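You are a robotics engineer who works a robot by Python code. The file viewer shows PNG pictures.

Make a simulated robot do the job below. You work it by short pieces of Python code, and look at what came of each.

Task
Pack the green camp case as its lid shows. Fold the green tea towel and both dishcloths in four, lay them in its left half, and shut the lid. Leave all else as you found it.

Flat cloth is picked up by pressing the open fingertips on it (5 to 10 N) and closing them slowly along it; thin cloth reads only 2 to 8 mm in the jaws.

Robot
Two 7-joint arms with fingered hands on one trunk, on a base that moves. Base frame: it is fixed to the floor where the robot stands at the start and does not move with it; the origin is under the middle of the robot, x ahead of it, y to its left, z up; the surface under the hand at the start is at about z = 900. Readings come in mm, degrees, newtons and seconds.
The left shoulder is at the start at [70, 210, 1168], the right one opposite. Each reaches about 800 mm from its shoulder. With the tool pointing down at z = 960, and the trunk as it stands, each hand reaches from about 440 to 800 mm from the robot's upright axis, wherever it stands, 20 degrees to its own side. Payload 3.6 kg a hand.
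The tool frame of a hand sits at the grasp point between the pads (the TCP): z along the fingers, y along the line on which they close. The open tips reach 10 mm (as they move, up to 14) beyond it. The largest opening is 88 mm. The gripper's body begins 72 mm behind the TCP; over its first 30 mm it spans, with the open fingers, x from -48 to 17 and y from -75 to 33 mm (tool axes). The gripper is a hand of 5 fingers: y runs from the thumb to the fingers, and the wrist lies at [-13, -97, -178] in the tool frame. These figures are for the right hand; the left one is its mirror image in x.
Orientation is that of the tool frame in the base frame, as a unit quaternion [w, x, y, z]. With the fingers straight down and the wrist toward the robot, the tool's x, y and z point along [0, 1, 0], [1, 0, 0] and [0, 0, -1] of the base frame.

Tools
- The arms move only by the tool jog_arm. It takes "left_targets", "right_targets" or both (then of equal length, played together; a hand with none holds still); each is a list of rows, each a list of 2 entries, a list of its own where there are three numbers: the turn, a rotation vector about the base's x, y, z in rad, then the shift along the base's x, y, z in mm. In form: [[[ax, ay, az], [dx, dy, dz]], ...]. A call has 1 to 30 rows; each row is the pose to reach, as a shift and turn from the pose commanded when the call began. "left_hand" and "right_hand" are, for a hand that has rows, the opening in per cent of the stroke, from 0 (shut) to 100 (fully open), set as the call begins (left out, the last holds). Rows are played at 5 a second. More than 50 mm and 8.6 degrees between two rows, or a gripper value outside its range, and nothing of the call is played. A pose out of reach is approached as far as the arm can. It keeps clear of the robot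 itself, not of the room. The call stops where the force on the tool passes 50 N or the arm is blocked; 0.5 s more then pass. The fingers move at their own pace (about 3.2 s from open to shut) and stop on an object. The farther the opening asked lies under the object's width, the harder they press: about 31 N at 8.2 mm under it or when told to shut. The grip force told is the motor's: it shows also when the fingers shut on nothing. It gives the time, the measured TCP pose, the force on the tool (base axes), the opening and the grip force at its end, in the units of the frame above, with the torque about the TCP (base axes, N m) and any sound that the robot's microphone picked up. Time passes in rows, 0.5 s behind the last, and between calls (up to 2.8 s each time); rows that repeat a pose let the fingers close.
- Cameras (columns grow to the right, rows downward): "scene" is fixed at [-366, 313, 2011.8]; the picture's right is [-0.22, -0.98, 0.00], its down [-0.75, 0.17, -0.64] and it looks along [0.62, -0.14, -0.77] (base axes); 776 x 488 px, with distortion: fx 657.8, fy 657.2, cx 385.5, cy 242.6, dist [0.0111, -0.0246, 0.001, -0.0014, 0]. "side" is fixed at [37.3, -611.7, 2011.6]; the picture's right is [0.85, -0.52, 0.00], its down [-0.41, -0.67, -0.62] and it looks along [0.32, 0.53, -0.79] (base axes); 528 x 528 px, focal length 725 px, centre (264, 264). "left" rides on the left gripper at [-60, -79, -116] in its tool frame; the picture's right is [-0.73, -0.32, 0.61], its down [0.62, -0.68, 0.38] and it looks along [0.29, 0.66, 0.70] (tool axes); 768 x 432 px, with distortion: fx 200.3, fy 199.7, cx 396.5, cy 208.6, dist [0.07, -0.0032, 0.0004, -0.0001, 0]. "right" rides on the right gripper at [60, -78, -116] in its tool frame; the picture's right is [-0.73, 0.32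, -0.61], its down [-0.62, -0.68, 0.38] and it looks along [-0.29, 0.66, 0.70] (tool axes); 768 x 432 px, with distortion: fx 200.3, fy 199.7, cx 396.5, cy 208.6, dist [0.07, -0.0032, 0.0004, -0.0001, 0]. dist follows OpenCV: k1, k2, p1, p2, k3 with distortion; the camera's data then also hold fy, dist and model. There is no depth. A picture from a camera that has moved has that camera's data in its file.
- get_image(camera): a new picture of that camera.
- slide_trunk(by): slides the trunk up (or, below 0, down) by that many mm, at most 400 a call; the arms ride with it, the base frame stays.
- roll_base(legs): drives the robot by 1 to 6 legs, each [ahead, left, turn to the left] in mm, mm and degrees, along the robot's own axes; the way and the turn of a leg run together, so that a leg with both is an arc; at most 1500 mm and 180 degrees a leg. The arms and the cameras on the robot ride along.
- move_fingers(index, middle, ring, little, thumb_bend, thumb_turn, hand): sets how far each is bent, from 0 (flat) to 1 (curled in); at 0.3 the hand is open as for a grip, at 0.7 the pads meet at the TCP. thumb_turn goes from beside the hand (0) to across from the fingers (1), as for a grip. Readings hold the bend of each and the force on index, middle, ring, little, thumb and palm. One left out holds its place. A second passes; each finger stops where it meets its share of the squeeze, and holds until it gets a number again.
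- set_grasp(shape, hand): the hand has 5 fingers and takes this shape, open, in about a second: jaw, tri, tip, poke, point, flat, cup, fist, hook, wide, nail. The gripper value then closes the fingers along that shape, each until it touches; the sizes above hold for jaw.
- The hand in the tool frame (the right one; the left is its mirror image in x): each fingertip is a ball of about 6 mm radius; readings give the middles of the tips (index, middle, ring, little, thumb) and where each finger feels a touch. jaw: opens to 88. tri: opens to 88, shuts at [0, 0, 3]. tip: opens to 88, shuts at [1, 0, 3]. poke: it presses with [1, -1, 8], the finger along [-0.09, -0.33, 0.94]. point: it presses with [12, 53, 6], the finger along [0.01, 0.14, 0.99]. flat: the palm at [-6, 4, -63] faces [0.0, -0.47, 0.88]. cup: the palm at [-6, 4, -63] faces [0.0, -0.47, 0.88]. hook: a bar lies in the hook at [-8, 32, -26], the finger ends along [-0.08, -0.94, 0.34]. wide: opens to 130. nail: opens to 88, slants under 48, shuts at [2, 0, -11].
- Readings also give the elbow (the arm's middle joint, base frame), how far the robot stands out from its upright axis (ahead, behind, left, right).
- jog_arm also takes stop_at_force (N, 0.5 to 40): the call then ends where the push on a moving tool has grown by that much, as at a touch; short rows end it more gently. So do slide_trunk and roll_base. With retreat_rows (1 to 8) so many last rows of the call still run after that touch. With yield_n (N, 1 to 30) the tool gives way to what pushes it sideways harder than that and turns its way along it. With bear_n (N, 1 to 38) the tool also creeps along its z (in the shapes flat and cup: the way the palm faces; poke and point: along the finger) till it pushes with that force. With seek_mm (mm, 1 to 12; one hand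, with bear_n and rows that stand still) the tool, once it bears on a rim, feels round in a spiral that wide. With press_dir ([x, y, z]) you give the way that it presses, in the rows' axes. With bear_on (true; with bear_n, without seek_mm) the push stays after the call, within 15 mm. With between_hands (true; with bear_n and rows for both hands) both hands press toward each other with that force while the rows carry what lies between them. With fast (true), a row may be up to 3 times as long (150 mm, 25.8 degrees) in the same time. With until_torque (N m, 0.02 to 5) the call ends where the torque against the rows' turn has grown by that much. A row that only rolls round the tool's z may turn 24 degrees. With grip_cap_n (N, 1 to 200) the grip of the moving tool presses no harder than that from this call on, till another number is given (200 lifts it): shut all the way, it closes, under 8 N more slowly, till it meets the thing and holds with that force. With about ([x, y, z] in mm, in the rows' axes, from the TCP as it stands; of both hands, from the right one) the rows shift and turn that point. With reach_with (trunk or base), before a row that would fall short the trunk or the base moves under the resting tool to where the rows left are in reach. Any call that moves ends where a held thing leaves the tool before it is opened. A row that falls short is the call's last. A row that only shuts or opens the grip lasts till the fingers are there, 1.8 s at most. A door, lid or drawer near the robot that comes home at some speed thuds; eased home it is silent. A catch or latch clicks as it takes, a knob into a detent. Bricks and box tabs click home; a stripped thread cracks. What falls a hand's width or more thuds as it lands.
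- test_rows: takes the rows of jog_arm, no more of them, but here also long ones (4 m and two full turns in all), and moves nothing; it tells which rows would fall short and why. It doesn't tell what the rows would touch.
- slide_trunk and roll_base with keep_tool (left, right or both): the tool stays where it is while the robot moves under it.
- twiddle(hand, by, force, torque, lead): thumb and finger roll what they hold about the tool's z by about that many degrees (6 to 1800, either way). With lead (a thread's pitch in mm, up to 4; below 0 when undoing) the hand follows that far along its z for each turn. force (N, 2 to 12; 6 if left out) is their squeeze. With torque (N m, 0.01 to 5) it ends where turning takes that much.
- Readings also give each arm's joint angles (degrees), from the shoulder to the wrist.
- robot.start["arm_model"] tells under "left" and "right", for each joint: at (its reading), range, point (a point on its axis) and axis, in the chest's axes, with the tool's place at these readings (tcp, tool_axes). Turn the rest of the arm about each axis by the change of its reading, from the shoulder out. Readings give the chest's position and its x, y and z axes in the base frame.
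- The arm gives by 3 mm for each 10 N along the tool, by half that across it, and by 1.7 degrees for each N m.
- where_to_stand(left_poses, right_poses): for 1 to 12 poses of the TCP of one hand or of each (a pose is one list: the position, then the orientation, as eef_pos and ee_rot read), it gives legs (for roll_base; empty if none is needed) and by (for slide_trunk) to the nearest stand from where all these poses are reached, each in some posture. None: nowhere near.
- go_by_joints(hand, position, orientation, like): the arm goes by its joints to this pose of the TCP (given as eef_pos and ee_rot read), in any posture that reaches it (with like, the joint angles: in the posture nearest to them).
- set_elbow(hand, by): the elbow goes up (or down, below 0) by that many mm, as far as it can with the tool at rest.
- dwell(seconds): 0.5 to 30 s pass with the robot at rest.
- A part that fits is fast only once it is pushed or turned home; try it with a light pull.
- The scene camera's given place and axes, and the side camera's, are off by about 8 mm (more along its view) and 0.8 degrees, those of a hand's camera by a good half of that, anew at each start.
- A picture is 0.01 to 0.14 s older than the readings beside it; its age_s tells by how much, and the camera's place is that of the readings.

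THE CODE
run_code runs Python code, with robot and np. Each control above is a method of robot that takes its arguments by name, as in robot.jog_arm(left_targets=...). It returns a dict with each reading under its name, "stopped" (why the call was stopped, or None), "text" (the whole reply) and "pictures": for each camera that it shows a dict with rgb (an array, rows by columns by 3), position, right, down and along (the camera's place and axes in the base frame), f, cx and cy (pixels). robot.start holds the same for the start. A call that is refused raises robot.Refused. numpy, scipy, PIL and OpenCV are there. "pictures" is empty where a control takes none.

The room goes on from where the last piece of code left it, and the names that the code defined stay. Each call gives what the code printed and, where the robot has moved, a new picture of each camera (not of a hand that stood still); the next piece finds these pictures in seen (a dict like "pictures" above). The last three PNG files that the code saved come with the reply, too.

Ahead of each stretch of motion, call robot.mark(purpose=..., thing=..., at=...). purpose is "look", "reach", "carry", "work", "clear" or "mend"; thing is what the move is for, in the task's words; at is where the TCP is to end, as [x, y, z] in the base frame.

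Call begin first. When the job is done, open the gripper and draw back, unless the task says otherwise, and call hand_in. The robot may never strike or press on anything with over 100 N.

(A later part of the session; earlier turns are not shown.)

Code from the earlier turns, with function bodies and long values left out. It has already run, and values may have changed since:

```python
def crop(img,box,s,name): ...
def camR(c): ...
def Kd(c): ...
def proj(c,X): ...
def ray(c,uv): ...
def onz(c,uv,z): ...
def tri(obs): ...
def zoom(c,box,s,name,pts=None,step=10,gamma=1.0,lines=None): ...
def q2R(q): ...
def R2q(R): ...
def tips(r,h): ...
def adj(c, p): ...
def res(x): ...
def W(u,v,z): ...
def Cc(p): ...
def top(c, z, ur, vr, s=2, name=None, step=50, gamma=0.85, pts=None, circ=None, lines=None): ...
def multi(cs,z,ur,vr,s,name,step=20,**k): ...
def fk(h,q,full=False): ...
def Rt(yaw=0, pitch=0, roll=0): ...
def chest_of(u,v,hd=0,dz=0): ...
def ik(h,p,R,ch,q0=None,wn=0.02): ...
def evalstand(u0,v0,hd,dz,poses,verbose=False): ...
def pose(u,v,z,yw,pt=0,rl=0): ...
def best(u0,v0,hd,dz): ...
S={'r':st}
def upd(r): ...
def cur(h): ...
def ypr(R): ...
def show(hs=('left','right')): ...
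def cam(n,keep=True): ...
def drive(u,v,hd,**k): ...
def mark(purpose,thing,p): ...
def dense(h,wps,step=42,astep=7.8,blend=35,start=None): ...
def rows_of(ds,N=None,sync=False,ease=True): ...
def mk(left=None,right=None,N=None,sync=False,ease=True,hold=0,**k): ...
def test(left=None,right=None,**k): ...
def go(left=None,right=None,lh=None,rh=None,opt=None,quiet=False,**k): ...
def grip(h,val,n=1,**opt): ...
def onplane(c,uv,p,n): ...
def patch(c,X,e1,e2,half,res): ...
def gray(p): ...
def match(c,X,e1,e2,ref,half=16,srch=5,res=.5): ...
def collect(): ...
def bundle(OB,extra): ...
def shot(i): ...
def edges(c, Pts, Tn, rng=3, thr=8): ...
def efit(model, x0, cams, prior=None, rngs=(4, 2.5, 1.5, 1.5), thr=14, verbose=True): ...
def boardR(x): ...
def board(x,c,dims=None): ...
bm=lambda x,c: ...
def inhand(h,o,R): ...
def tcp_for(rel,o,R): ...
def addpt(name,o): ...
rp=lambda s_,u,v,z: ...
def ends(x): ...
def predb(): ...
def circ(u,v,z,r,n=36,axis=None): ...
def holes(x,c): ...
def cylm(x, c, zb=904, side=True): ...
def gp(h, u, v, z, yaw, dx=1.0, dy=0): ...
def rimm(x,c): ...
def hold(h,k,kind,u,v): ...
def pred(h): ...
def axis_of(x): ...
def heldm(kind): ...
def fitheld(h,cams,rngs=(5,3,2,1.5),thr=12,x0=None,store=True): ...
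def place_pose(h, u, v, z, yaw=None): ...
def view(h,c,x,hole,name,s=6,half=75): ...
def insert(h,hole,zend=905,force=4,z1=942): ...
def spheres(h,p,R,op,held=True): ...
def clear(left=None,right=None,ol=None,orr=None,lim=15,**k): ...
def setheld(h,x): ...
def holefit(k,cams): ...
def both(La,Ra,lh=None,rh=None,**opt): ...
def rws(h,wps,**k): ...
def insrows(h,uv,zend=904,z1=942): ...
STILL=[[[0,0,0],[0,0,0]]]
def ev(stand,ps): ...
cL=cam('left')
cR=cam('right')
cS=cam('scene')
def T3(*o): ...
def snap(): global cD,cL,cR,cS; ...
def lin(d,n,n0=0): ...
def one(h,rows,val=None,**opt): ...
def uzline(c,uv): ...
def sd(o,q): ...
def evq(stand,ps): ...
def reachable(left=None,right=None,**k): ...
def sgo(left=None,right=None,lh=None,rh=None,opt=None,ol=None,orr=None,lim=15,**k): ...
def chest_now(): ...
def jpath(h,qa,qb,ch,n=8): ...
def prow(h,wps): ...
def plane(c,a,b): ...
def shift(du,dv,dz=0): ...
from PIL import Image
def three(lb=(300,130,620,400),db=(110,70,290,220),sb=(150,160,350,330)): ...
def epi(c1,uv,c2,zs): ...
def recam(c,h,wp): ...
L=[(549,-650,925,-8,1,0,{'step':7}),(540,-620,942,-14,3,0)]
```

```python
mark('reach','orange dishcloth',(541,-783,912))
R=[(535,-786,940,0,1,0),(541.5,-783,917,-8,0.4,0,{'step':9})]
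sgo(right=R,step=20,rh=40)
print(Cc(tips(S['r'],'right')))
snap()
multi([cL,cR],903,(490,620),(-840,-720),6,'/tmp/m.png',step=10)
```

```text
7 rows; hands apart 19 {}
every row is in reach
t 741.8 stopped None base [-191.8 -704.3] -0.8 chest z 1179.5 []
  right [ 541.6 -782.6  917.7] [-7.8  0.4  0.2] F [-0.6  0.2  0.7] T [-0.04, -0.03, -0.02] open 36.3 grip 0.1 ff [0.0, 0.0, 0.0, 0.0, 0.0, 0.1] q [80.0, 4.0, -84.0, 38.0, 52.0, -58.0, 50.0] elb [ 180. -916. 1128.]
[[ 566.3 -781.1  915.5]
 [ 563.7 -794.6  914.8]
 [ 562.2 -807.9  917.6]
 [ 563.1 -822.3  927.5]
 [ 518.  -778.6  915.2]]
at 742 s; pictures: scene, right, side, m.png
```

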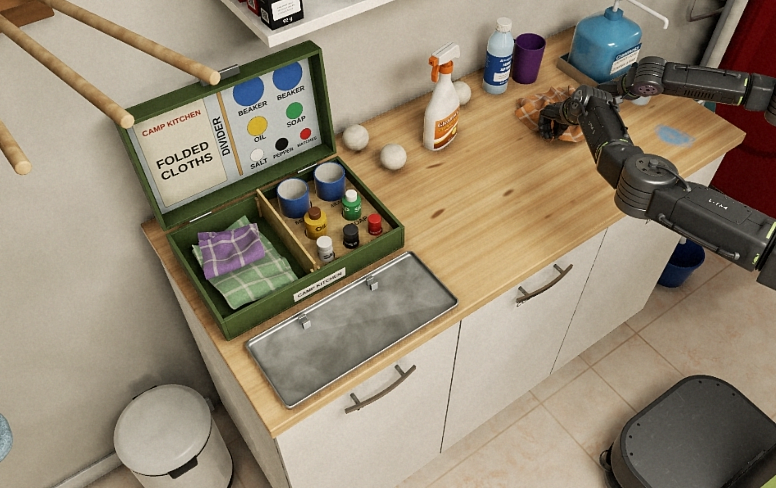

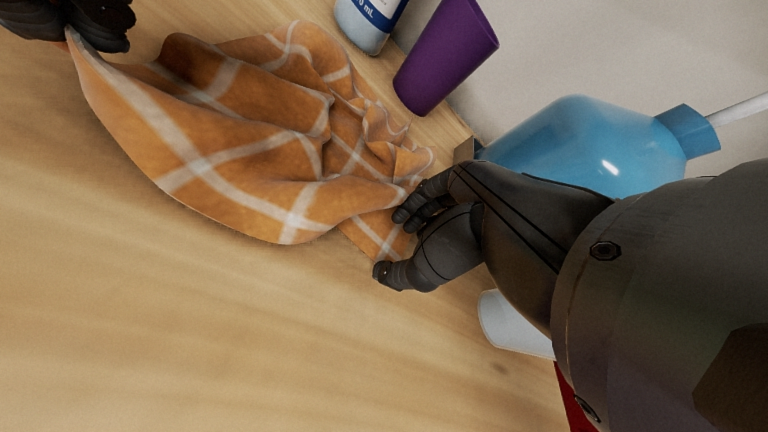

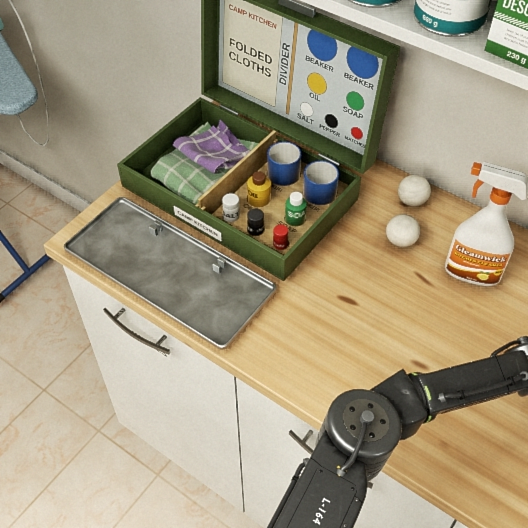

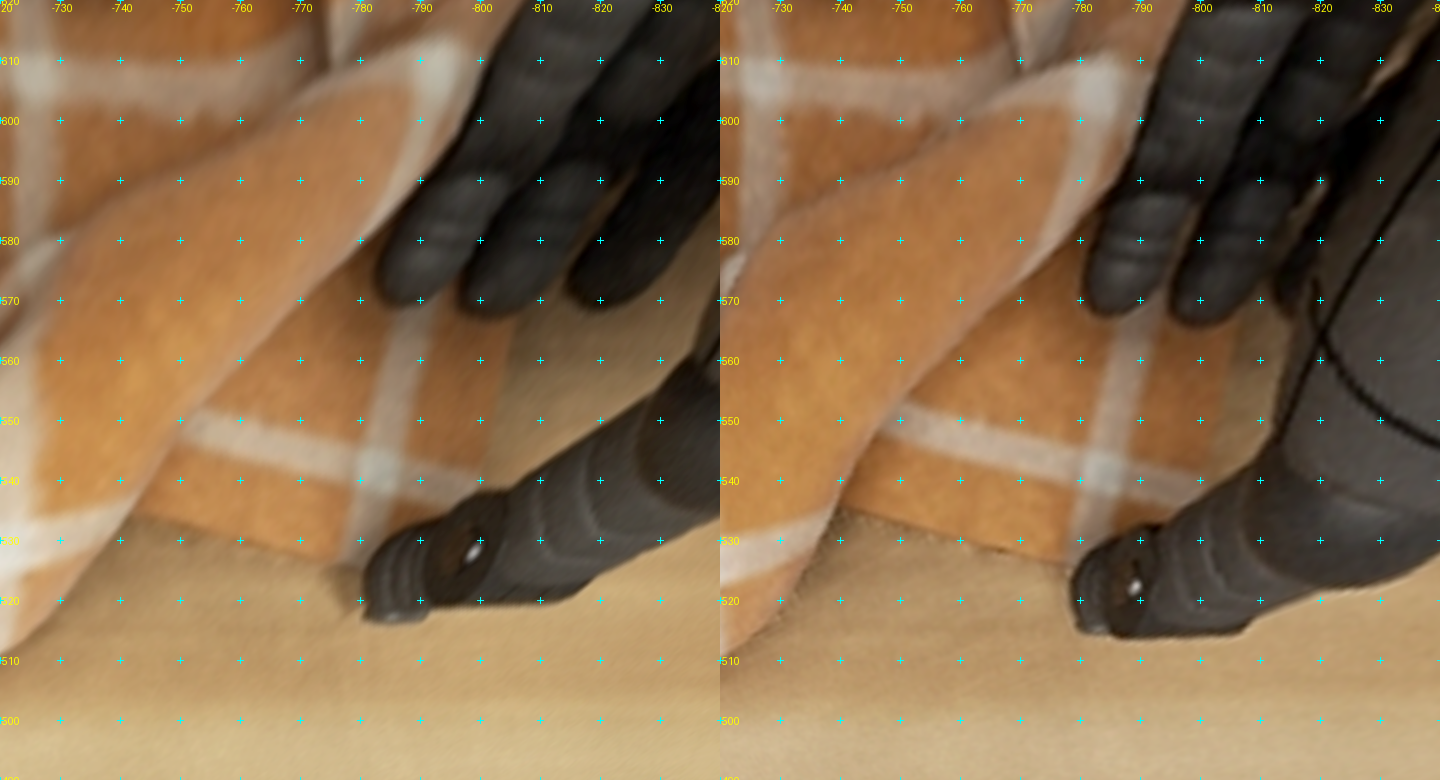

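```python
r=one('right',STILL*5,bear_n=9)
r=one('right',STILL*8,val=0,bear_n=9,grip_cap_n=7)
mark('work','orange dishcloth',(470,-595,1170))
L=[(539,-616,945,-14,3,0,{'step':7}),(530,-605,1000,-12,6,0),(500,-597,1090,-10,12,0),(472,-596,1168,-10,16,0)]
R=[(540,-784,926,-6,1,0,{'step':7}),(530,-795,1000,4,6,0),(500,-803,1090,9,12,0),(472,-806,1168,10,16,0)]
sgo(left=L,right=R,step=26,sync=True,opt={'grip_cap_n':18})
snap()
Image.fromarray(cL['rgb']).resize((1536,864)).save('/tmp/l.png')
Image.fromarray(cR['rgb']).resize((1536,864)).save('/tmp/r.png')
zoom(cS,(540,20,720,200),6,'/tmp/s.png',step=20)
```

```text
t 743.1 stopped None base [-191.8 -704.3] -0.8 chest z 1179.6 []
  left [ 540.2 -618.4  937.2] [-13.7   2.7   0. ] F [-0.  -0.6  0.3] T [0.1, 0.0, 0.04] open 0.0 grip 17.8 ff [0.0, 0.0, 0.0, 0.0, 0.0, 0.0] q [86.0, 17.0, -96.0, 50.0, 72.0, -46.0, 30.0] elb [ 184. -442. 1153.]
  right [ 541.2 -782.7  910.2] [-7.6  0.6  0.2] F [1.4 0.1 8.7] T [-0.11, 0.0, -0.02] open 36.7 grip 0.1 ff [0.1, 0.1, 0.0, 0.0, 2.1, 0.0] q [79.0, 4.0, -84.0, 37.0, 51.0, -57.0, 50.0] elb [ 179. -914. 1124.]
t 746.7 stopped None base [-191.8 -704.3] -0.8 chest z 1179.5 []
  left [ 540.2 -618.3  937.4] [-13.7   2.7   0. ] F [ 0.1 -0.2 -0.1] T [0.03, -0.0, 0.0] open 0.0 grip 17.7 ff [0.2, 0.1, 0.1, 0.0, 0.0, 0.0] q [86.0, 17.0, -96.0, 50.0, 72.0, -46.0, 30.0] elb [ 184. -442. 1153.]
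  right [ 540.4 -782.5  911. ] [-7.6  0.4  0.2] F [-0.2 -0.5  8.4] T [0.04, 0.11, 0.04] open 0.0 grip 6.6 ff [0.1, 0.0, 0.0, 0.0, 3.3, 0.0] q [79.0, 4.0, -84.0, 37.0, 52.0, -57.0, 50.0] elb [ 179. -914. 1124.]
15 rows; hands apart 22 {}
every row is in reach
t 750.3 stopped None base [-191.8 -704.3] -0.8 chest z 1176.0 []
  left [ 472.5 -596.4 1167.6] [-10.3  16.    0.1] F [ 0.2 -1.1 -1.4] T [0.08, -0.11, 0.08] open 0.0 grip 18.3 ff [0.1, 0.0, 0.0, 0.0, 0.0, 0.1] q [108.0, 36.0, -92.0, 88.0, 66.0, -62.0, 50.0] elb [ 138. -345. 1258.]
  right [ 472.4 -807.1 1163.4] [ 9.8 15.9 -0.2] F [-0.4 -0.  -0.1] T [0.01, -0.05, -0.04] open 0.0 grip 18.1 ff [0.0, 0.1, 0.0, 0.0, 0.1, 0.0] q [98.0, 31.0, -77.0, 85.0, 58.0, -70.0, 47.0] elb [  149. -1055.  1220.]
at 751 s; pictures: scene, right, left, side, l.png, r.png, s.png
```

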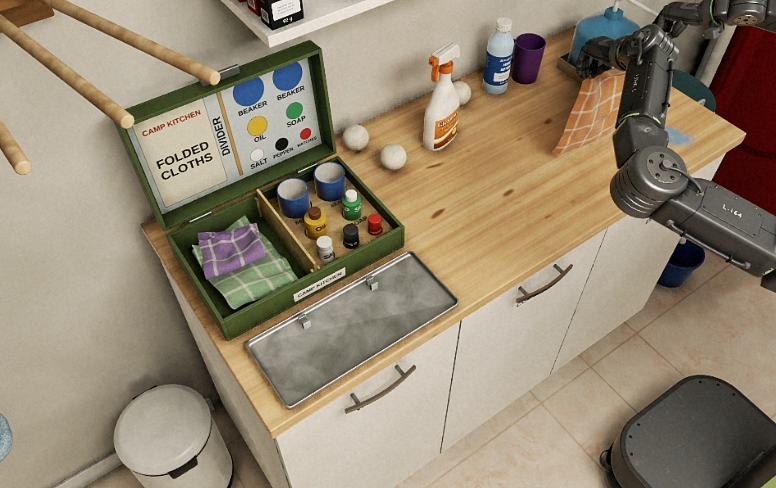

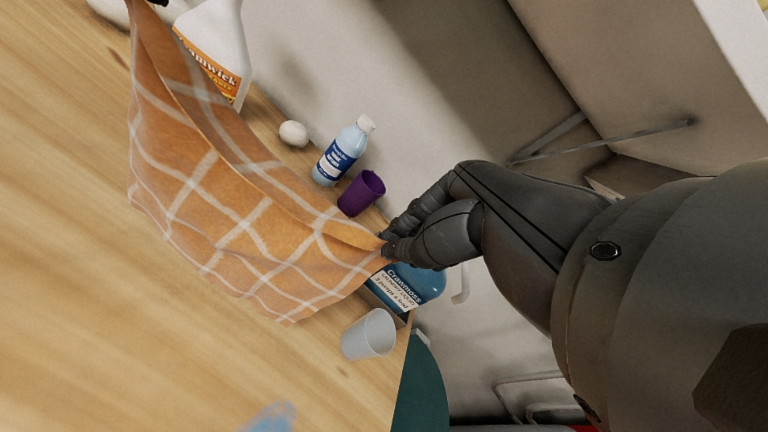

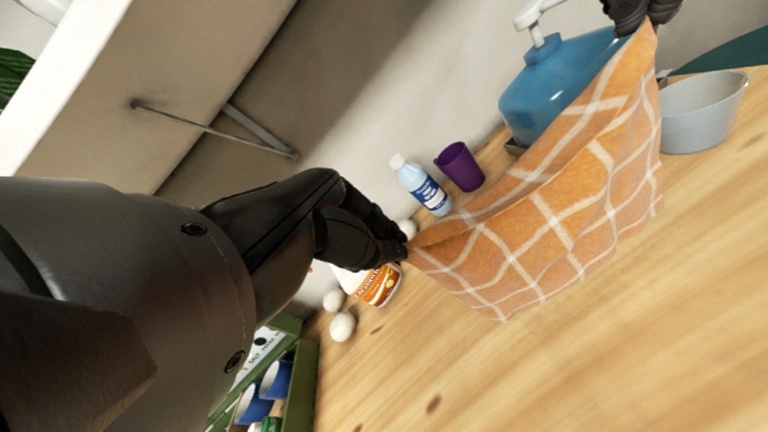

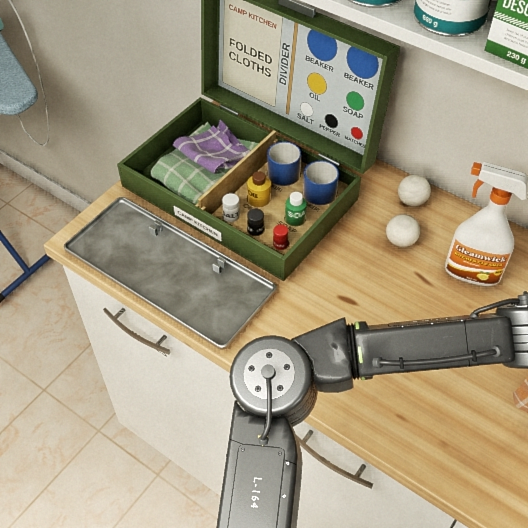

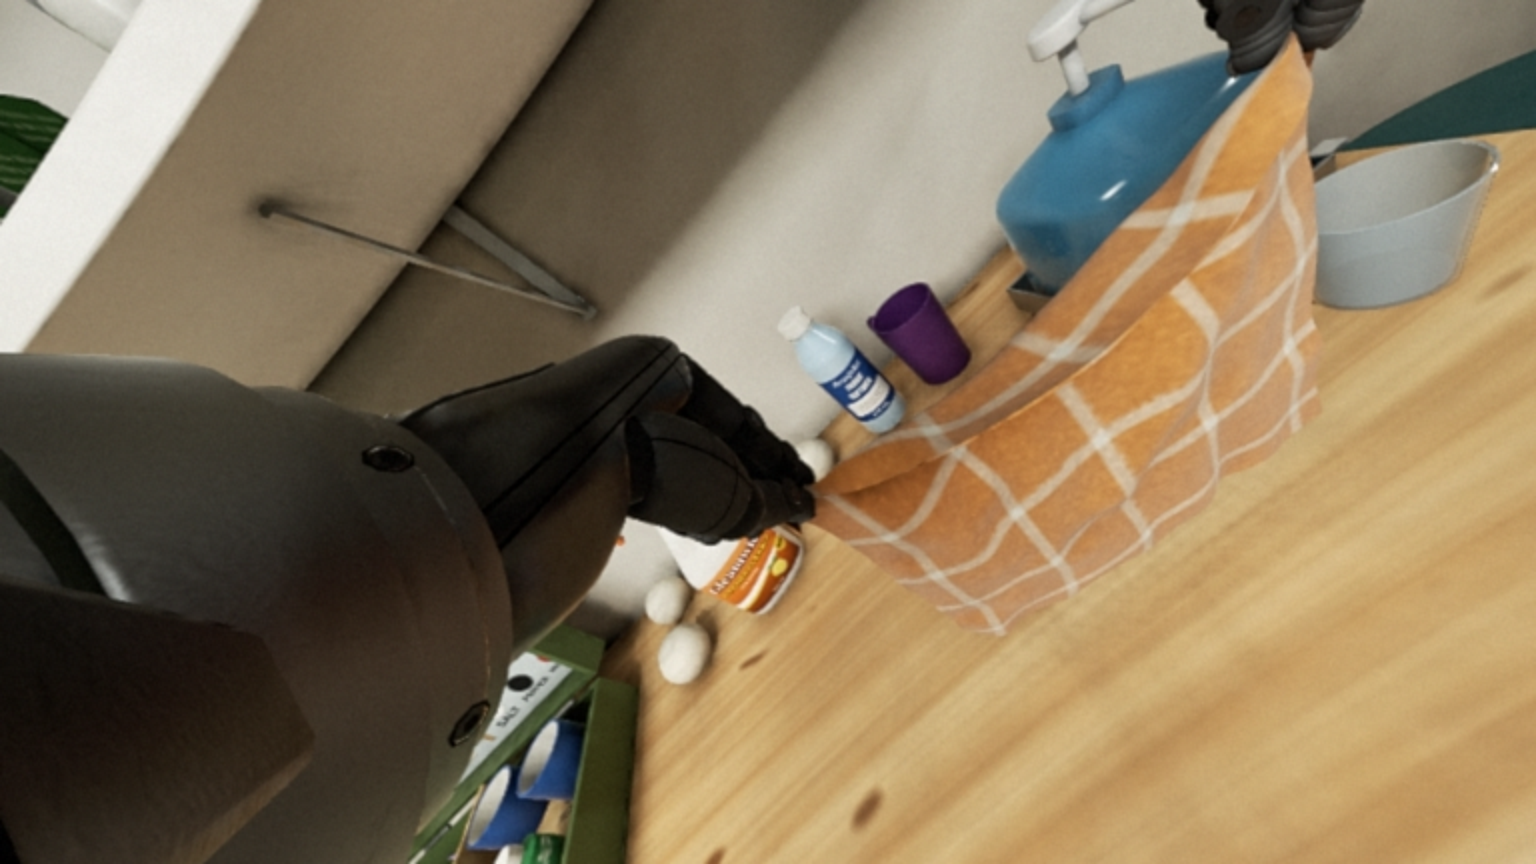

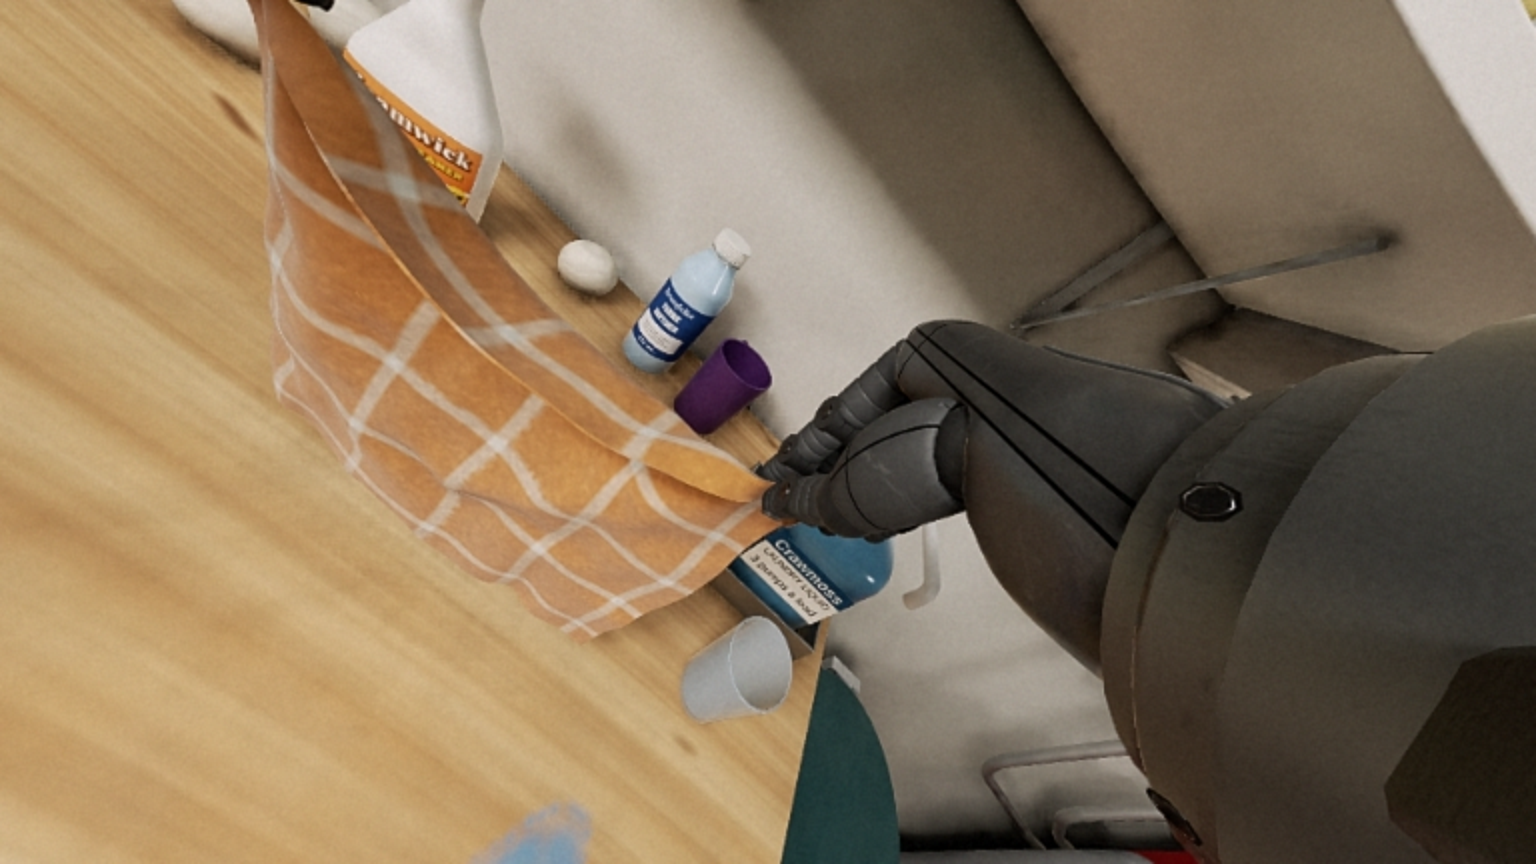

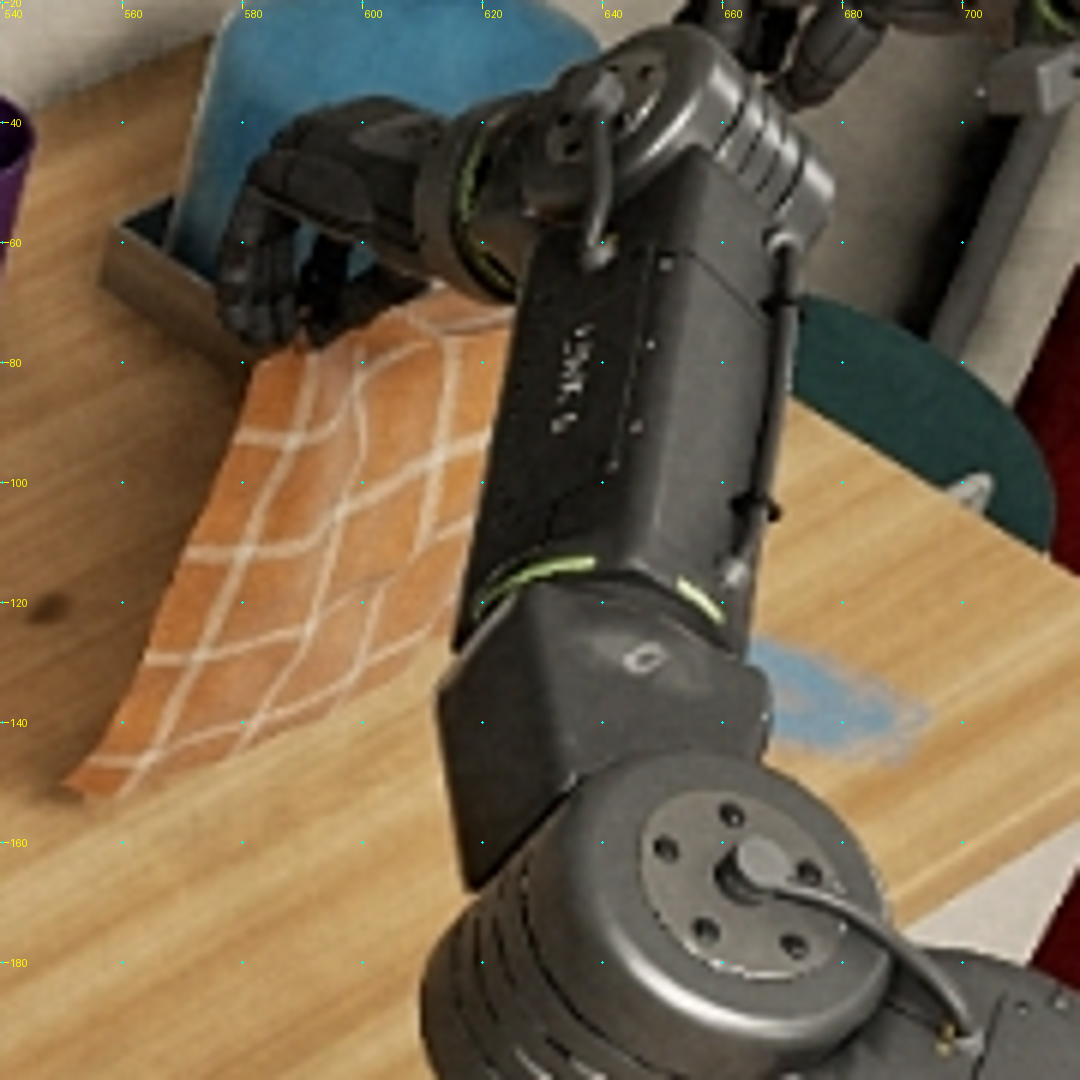

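```python
T3((cL,(487.5,315)),(cS,(550.5,150)))
T3((cL,(501,316)),(cS,(559,152)),(cR,(139.5,199)))
T3((cL,(660,205)),(cR,(291,320)))
print('mid hem'); T3((cL,(532,194)),(cR,(245,181)))
print('mid bottom'); T3((cL,(574,274)),(cR,(209,268)))
print(Cc(tips(S['r'],'left')),Cc(tips(S['r'],'right')))
```

```text
[ 507.8 -575.9  929. ] [0.5, 0.3]
[ 495.6 -590.6  926.6] [0.6, 0.8, 1.5]
[ 488.7 -820.3  928.1] [3.9, 3.0]
mid hem
[ 462.2 -699.  1114.2] [1.0, 1.1]
mid bottom
[ 484.1 -699.3  921.9] [0.3, 0.3]
[[ 475.7 -602.4 1164.1]
 [ 473.2 -587.7 1163.7]
 [ 474.3 -573.3 1165.9]
 [ 475.8 -560.3 1177.6]
 [ 467.5 -595.1 1163. ]] [[ 473.2 -800.9 1160.7]
 [ 475.9 -814.7 1161.4]
 [ 474.3 -830.3 1162.1]
 [ 475.7 -843.4 1174.6]
 [ 466.9 -808.4 1158.9]]
at 751 s; pictures: none, as the robot has not moved
```

```python
vc=-700; hw=108.5
pts=[(466,1142,14),(436,1122,16),(398,1088,20),(362,1050,24),(328,1008,28)]
L=[(u,vc+hw,z,-10,p,0) for u,z,p in pts]; R=[(u,vc-hw,z,10,p,0) for u,z,p in pts]
pts2=[(363,1010,15),(408,996,0),(440,965,-12),(461,934,-24)]
print(reachable(L+[(u,vc+hw,z,-10,p,0) for u,z,p in pts2],R+[(u,vc-hw,z,10,p,0) for u,z,p in pts2],sync=True,step=22))
mark('work','orange dishcloth',(328,vc+hw,1008))
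sgo(left=L,right=R,step=20,sync=True)
snap()
multi([cS,cL,cR],903,(300,540),(-850,-550),2,'/tmp/m.png',step=20)
```

```text
(True, 'every row is in reach')
13 rows; hands apart 87 {}
every row is in reach
t 757.0 stopped None base [-191.8 -704.3] -0.8 chest z 1179.0 []
  left [ 328.5 -591.7 1008.4] [-10.   28.2   0.2] F [-0.5 -1.5 -1.4] T [0.09, -0.19, 0.21] open 0.0 grip 18.2 ff [0.0, 0.0, 0.0, 0.1, 0.1, 0.1] q [88.0, 54.0, -101.0, 134.0, 14.0, -70.0, 90.0] elb [  90. -270. 1166.]
  right [ 329.  -807.6 1007.8] [ 9.8 28.3  0.1] F [-1.3 -0.4  0.6] T [0.02, -0.03, -0.02] open 0.0 grip 18.0 ff [0.1, 0.0, 0.0, 0.0, 0.1, 0.1] q [74.0, 49.0, -86.0, 131.0, 13.0, -74.0, 81.0] elb [   88. -1133.  1120.]
at 757 s; pictures: scene, right, left, side, m.png
```

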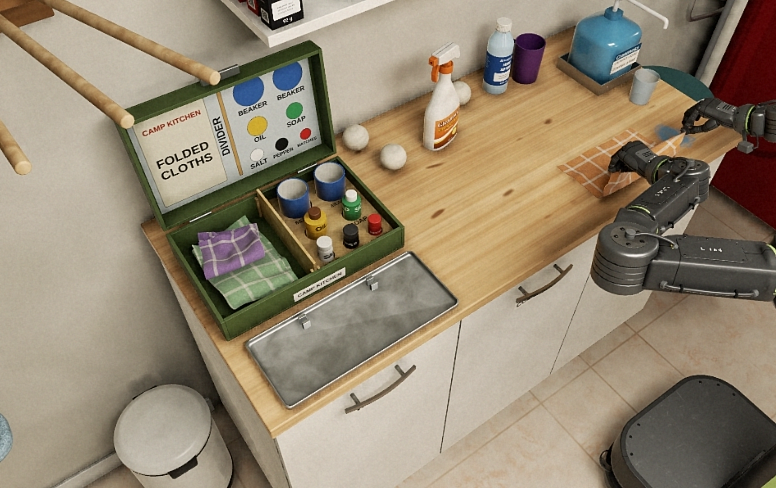

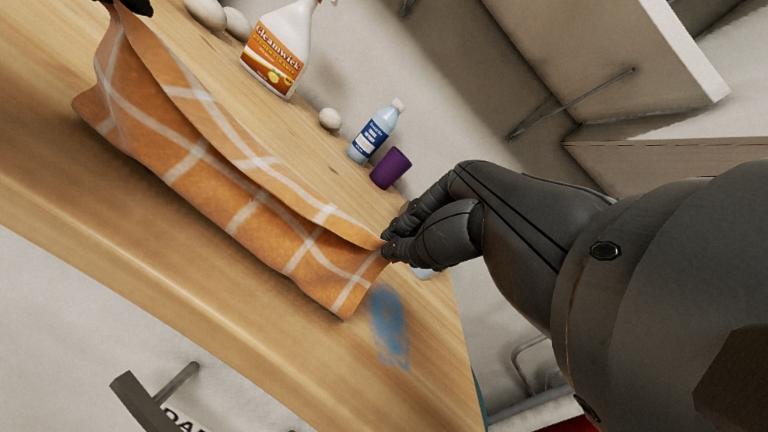

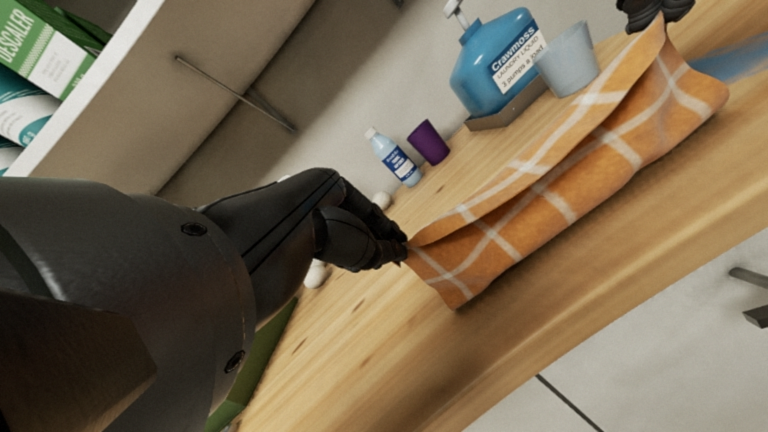

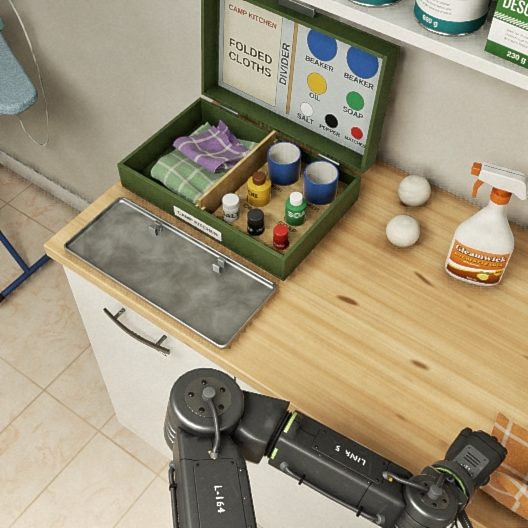

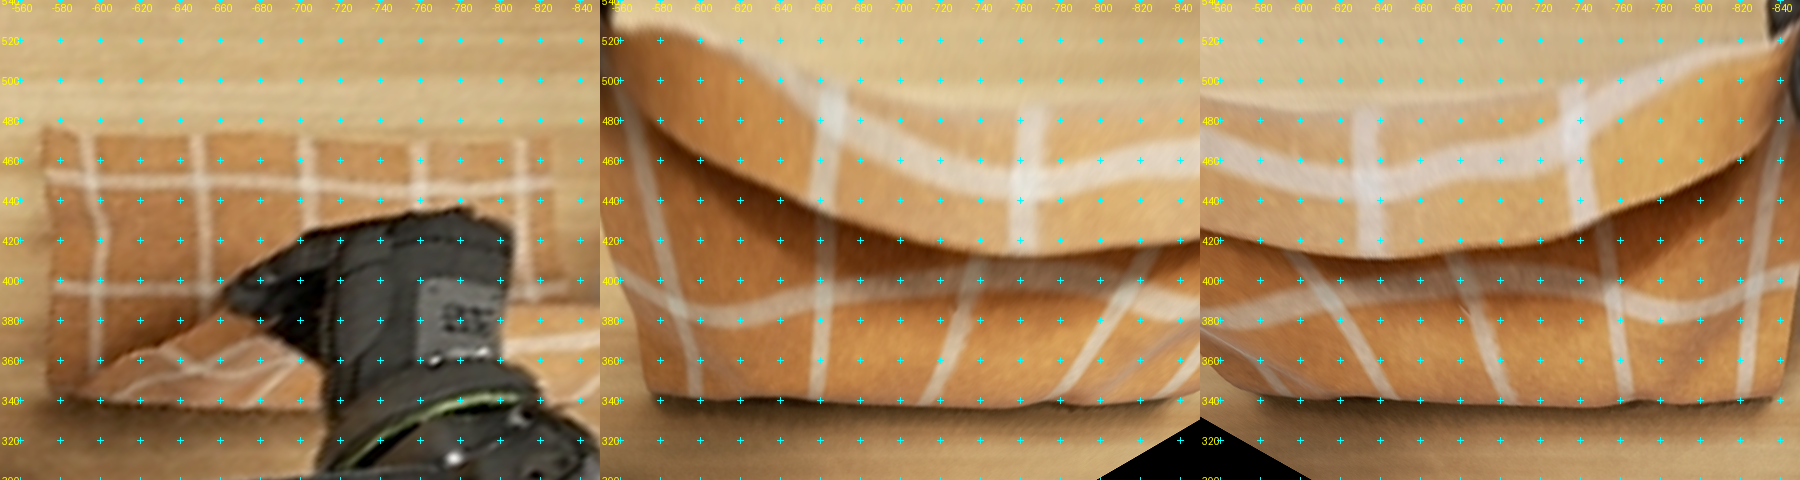

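```python
vc=-701; hw=110
pts2=[(352,1008,15),(394,994,0),(427,966,-12),(449,936,-23)]
L=[(u+2*i/3,vc+hw,z,-8,p,0) for i,(u,z,p) in enumerate(pts2)]; R=[(u-3*i/3,vc-hw,z,8,p,0) for i,(u,z,p) in enumerate(pts2)]
mark('work','orange dishcloth',(451,vc+hw,936))
sgo(left=L,right=R,step=14,sync=True)
snap()
multi([cS,cL,cR],905,(310,520),(-850,-550),2,'/tmp/m.png',step=20)
Image.fromarray(cL['rgb']).crop((330,0,768,432)).resize((1314,1296),Image.LANCZOS).save('/tmp/l.png')
Image.fromarray(cR['rgb']).crop((0,0,438,432)).resize((1314,1296),Image.LANCZOS).save('/tmp/r.png')
```

```text
13 rows; hands apart 63 {}
every row is in reach
t 760.3 stopped None base [-191.8 -704.3] -0.8 chest z 1177.5 []
  left [ 450.5 -591.2  935.5] [ -7.9 -23.2   0.2] F [-0.4  0.7  1.9] T [-0.13, -0.05, -0.01] open 0.0 grip 18.5 ff [0.1, 0.0, 0.0, 0.0, 0.0, 0.0] q [90.0, 20.0, -98.0, 57.0, 87.0, -71.0, 31.0] elb [ 181. -423. 1173.]
  right [ 445.3 -811.2  936.5] [  8.4 -23.    0.2] F [0.9 0.2 0.2] T [-0.02, 0.15, 0.06] open 0.0 grip 18.1 ff [0.0, 0.0, 0.1, 0.1, 0.1, 0.1] q [88.0, 17.0, -94.0, 56.0, 84.0, -73.0, 31.0] elb [ 177. -983. 1166.]
at 760 s; pictures: scene, right, left, side, m.png, l.png, r.png
```

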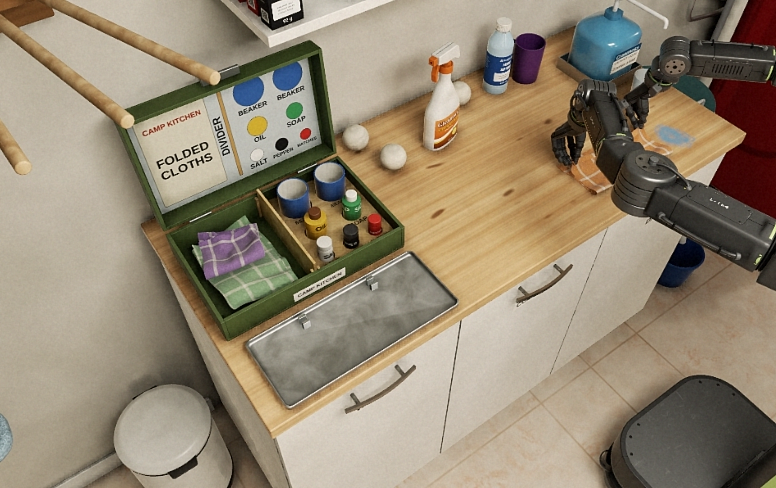

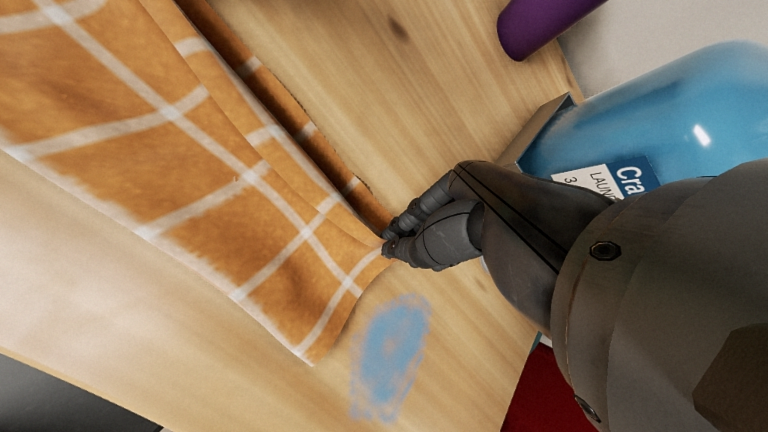

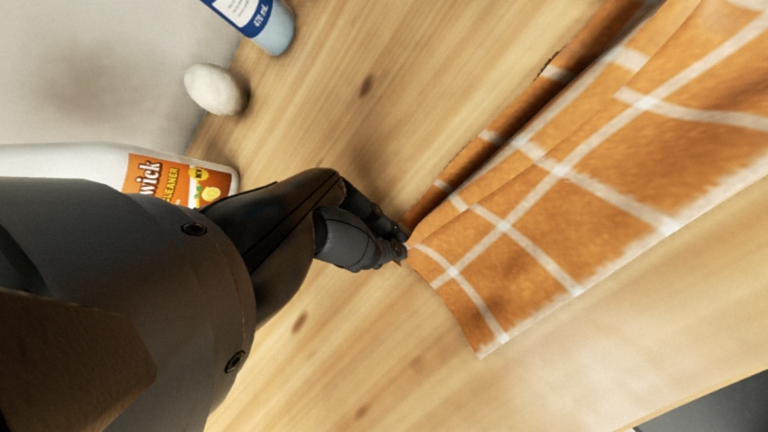

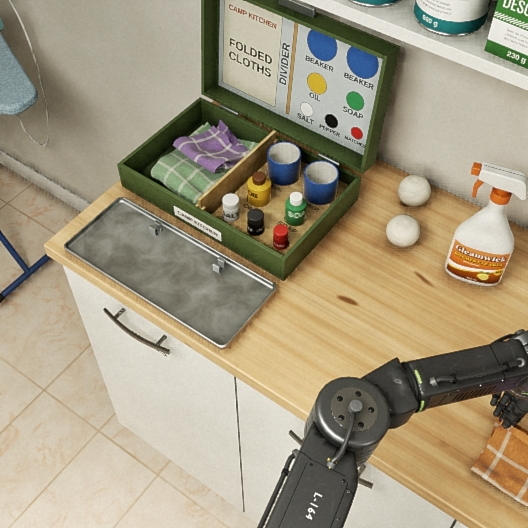

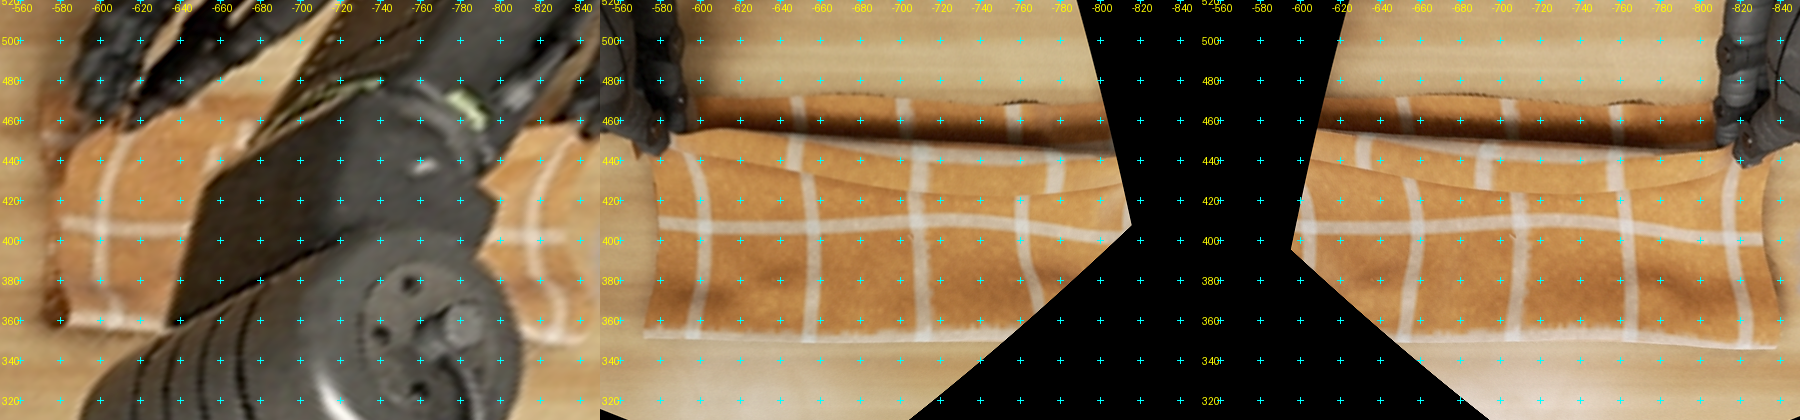

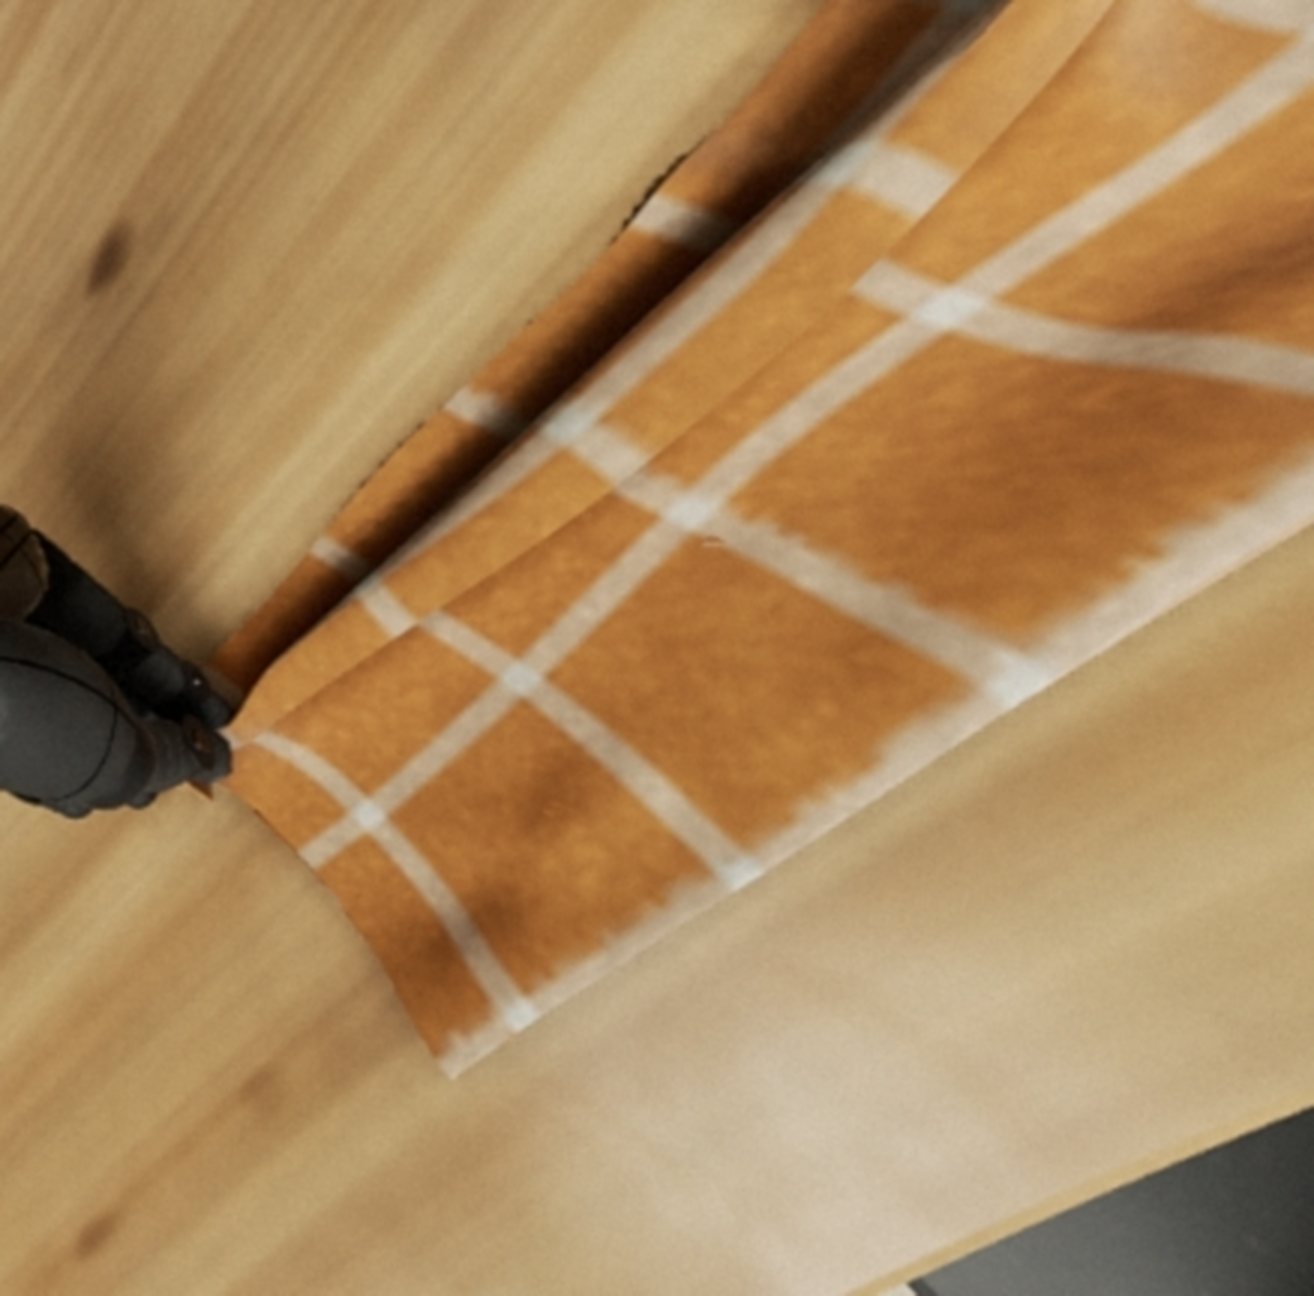

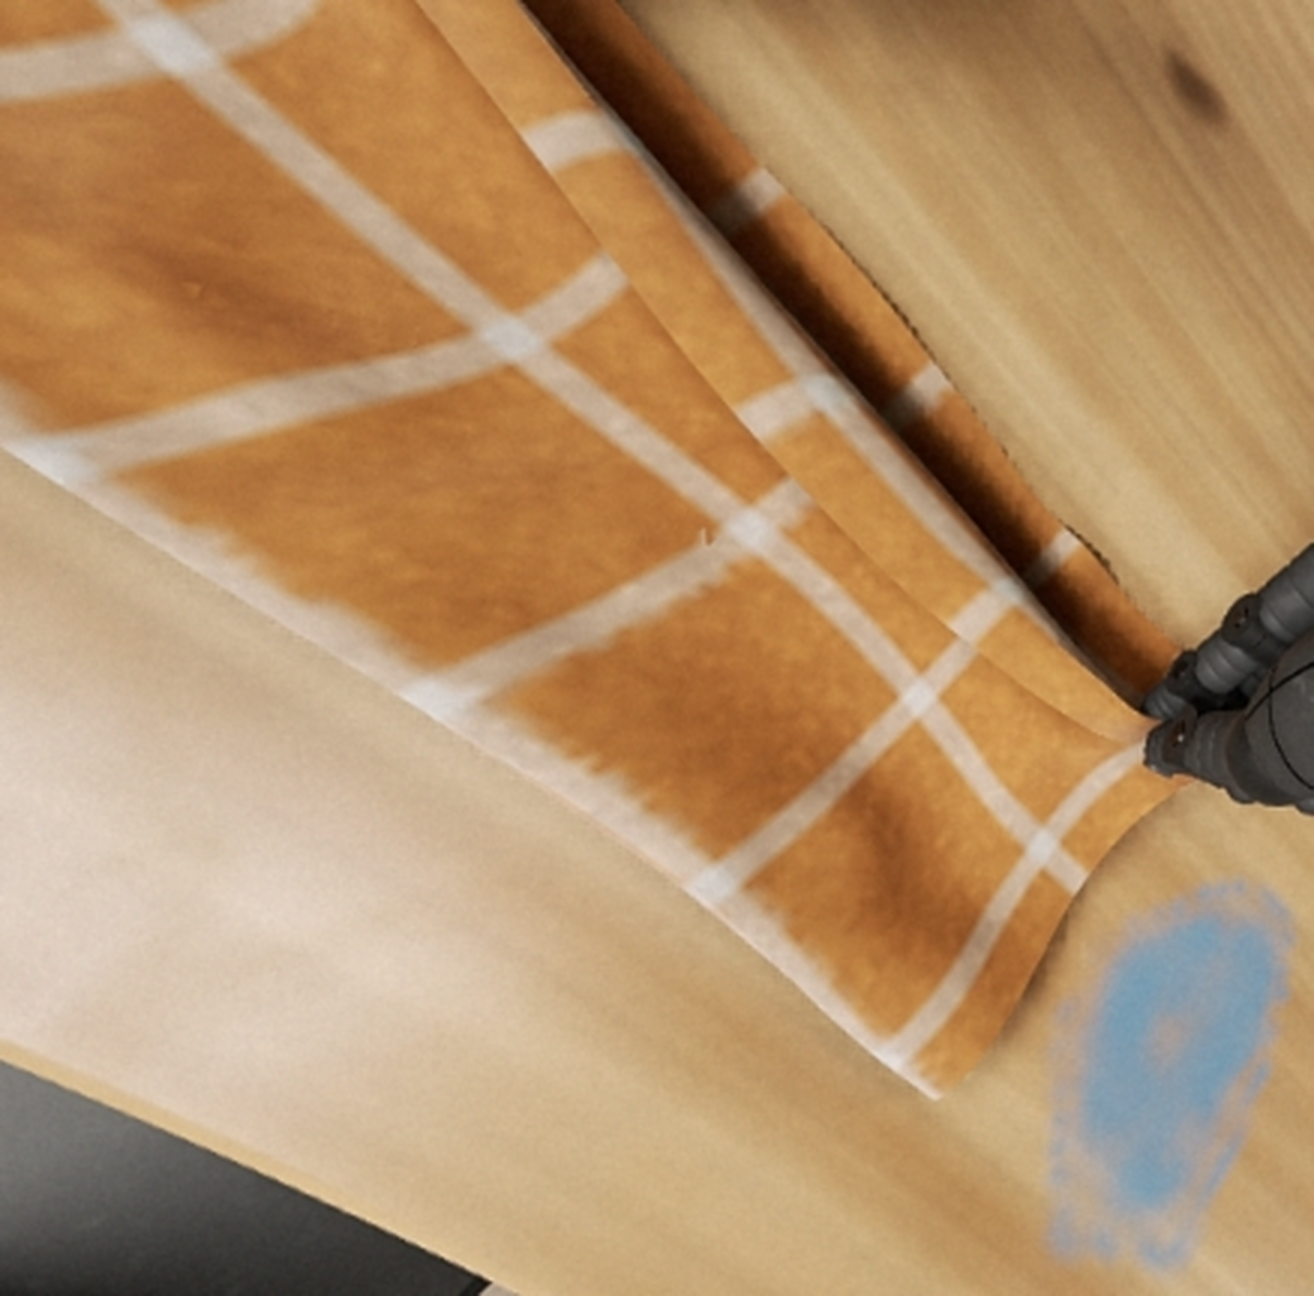

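```python
mark('clear','orange dishcloth',(470,-591,975))
rows=[shift(1,0,-3),shift(4,0,-5),shift(9,0,-5),shift(15,0,-3),shift(21,0,1),shift(25,0,8),shift(26,0,20),shift(22,0,38)]
r=both(rows,rows,lh=38,rh=38)
snap()
multi([cS,cL,cR],905,(310,520),(-850,-550),2,'/tmp/m.png',step=20)
Image.fromarray(cL['rgb']).crop((330,0,768,432)).resize((1095,1080),Image.LANCZOS).save('/tmp/l.png')
Image.fromarray(cR['rgb']).crop((0,0,438,432)).resize((1095,1080),Image.LANCZOS).save('/tmp/r.png')
```

```text
t 763.5 stopped None base [-191.8 -704.3] -0.8 chest z 1178.1 []
  left [ 472.  -591.5  973.2] [ -7.9 -23.1   0.3] F [-0.   1.   1.4] T [-0.11, 0.0, -0.02] open 33.1 grip 0.0 ff [0.0, 0.1, 0.0, 0.0, 0.0, 0.0] q [92.0, 15.0, -96.0, 46.0, 89.0, -75.0, 24.0] elb [ 187. -449. 1187.]
  right [ 467.2 -811.5  974.5] [  8.2 -23.1   0.2] F [ 0.7 -0.5  0.3] T [0.05, 0.11, 0.04] open 33.9 grip 0.0 ff [0.0, 0.0, 0.0, 0.0, 0.0, 0.1] q [92.0, 11.0, -94.0, 44.0, 88.0, -76.0, 24.0] elb [ 182. -955. 1184.]
at 763 s; pictures: scene, right, left, side, m.png, l.png, r.png
```

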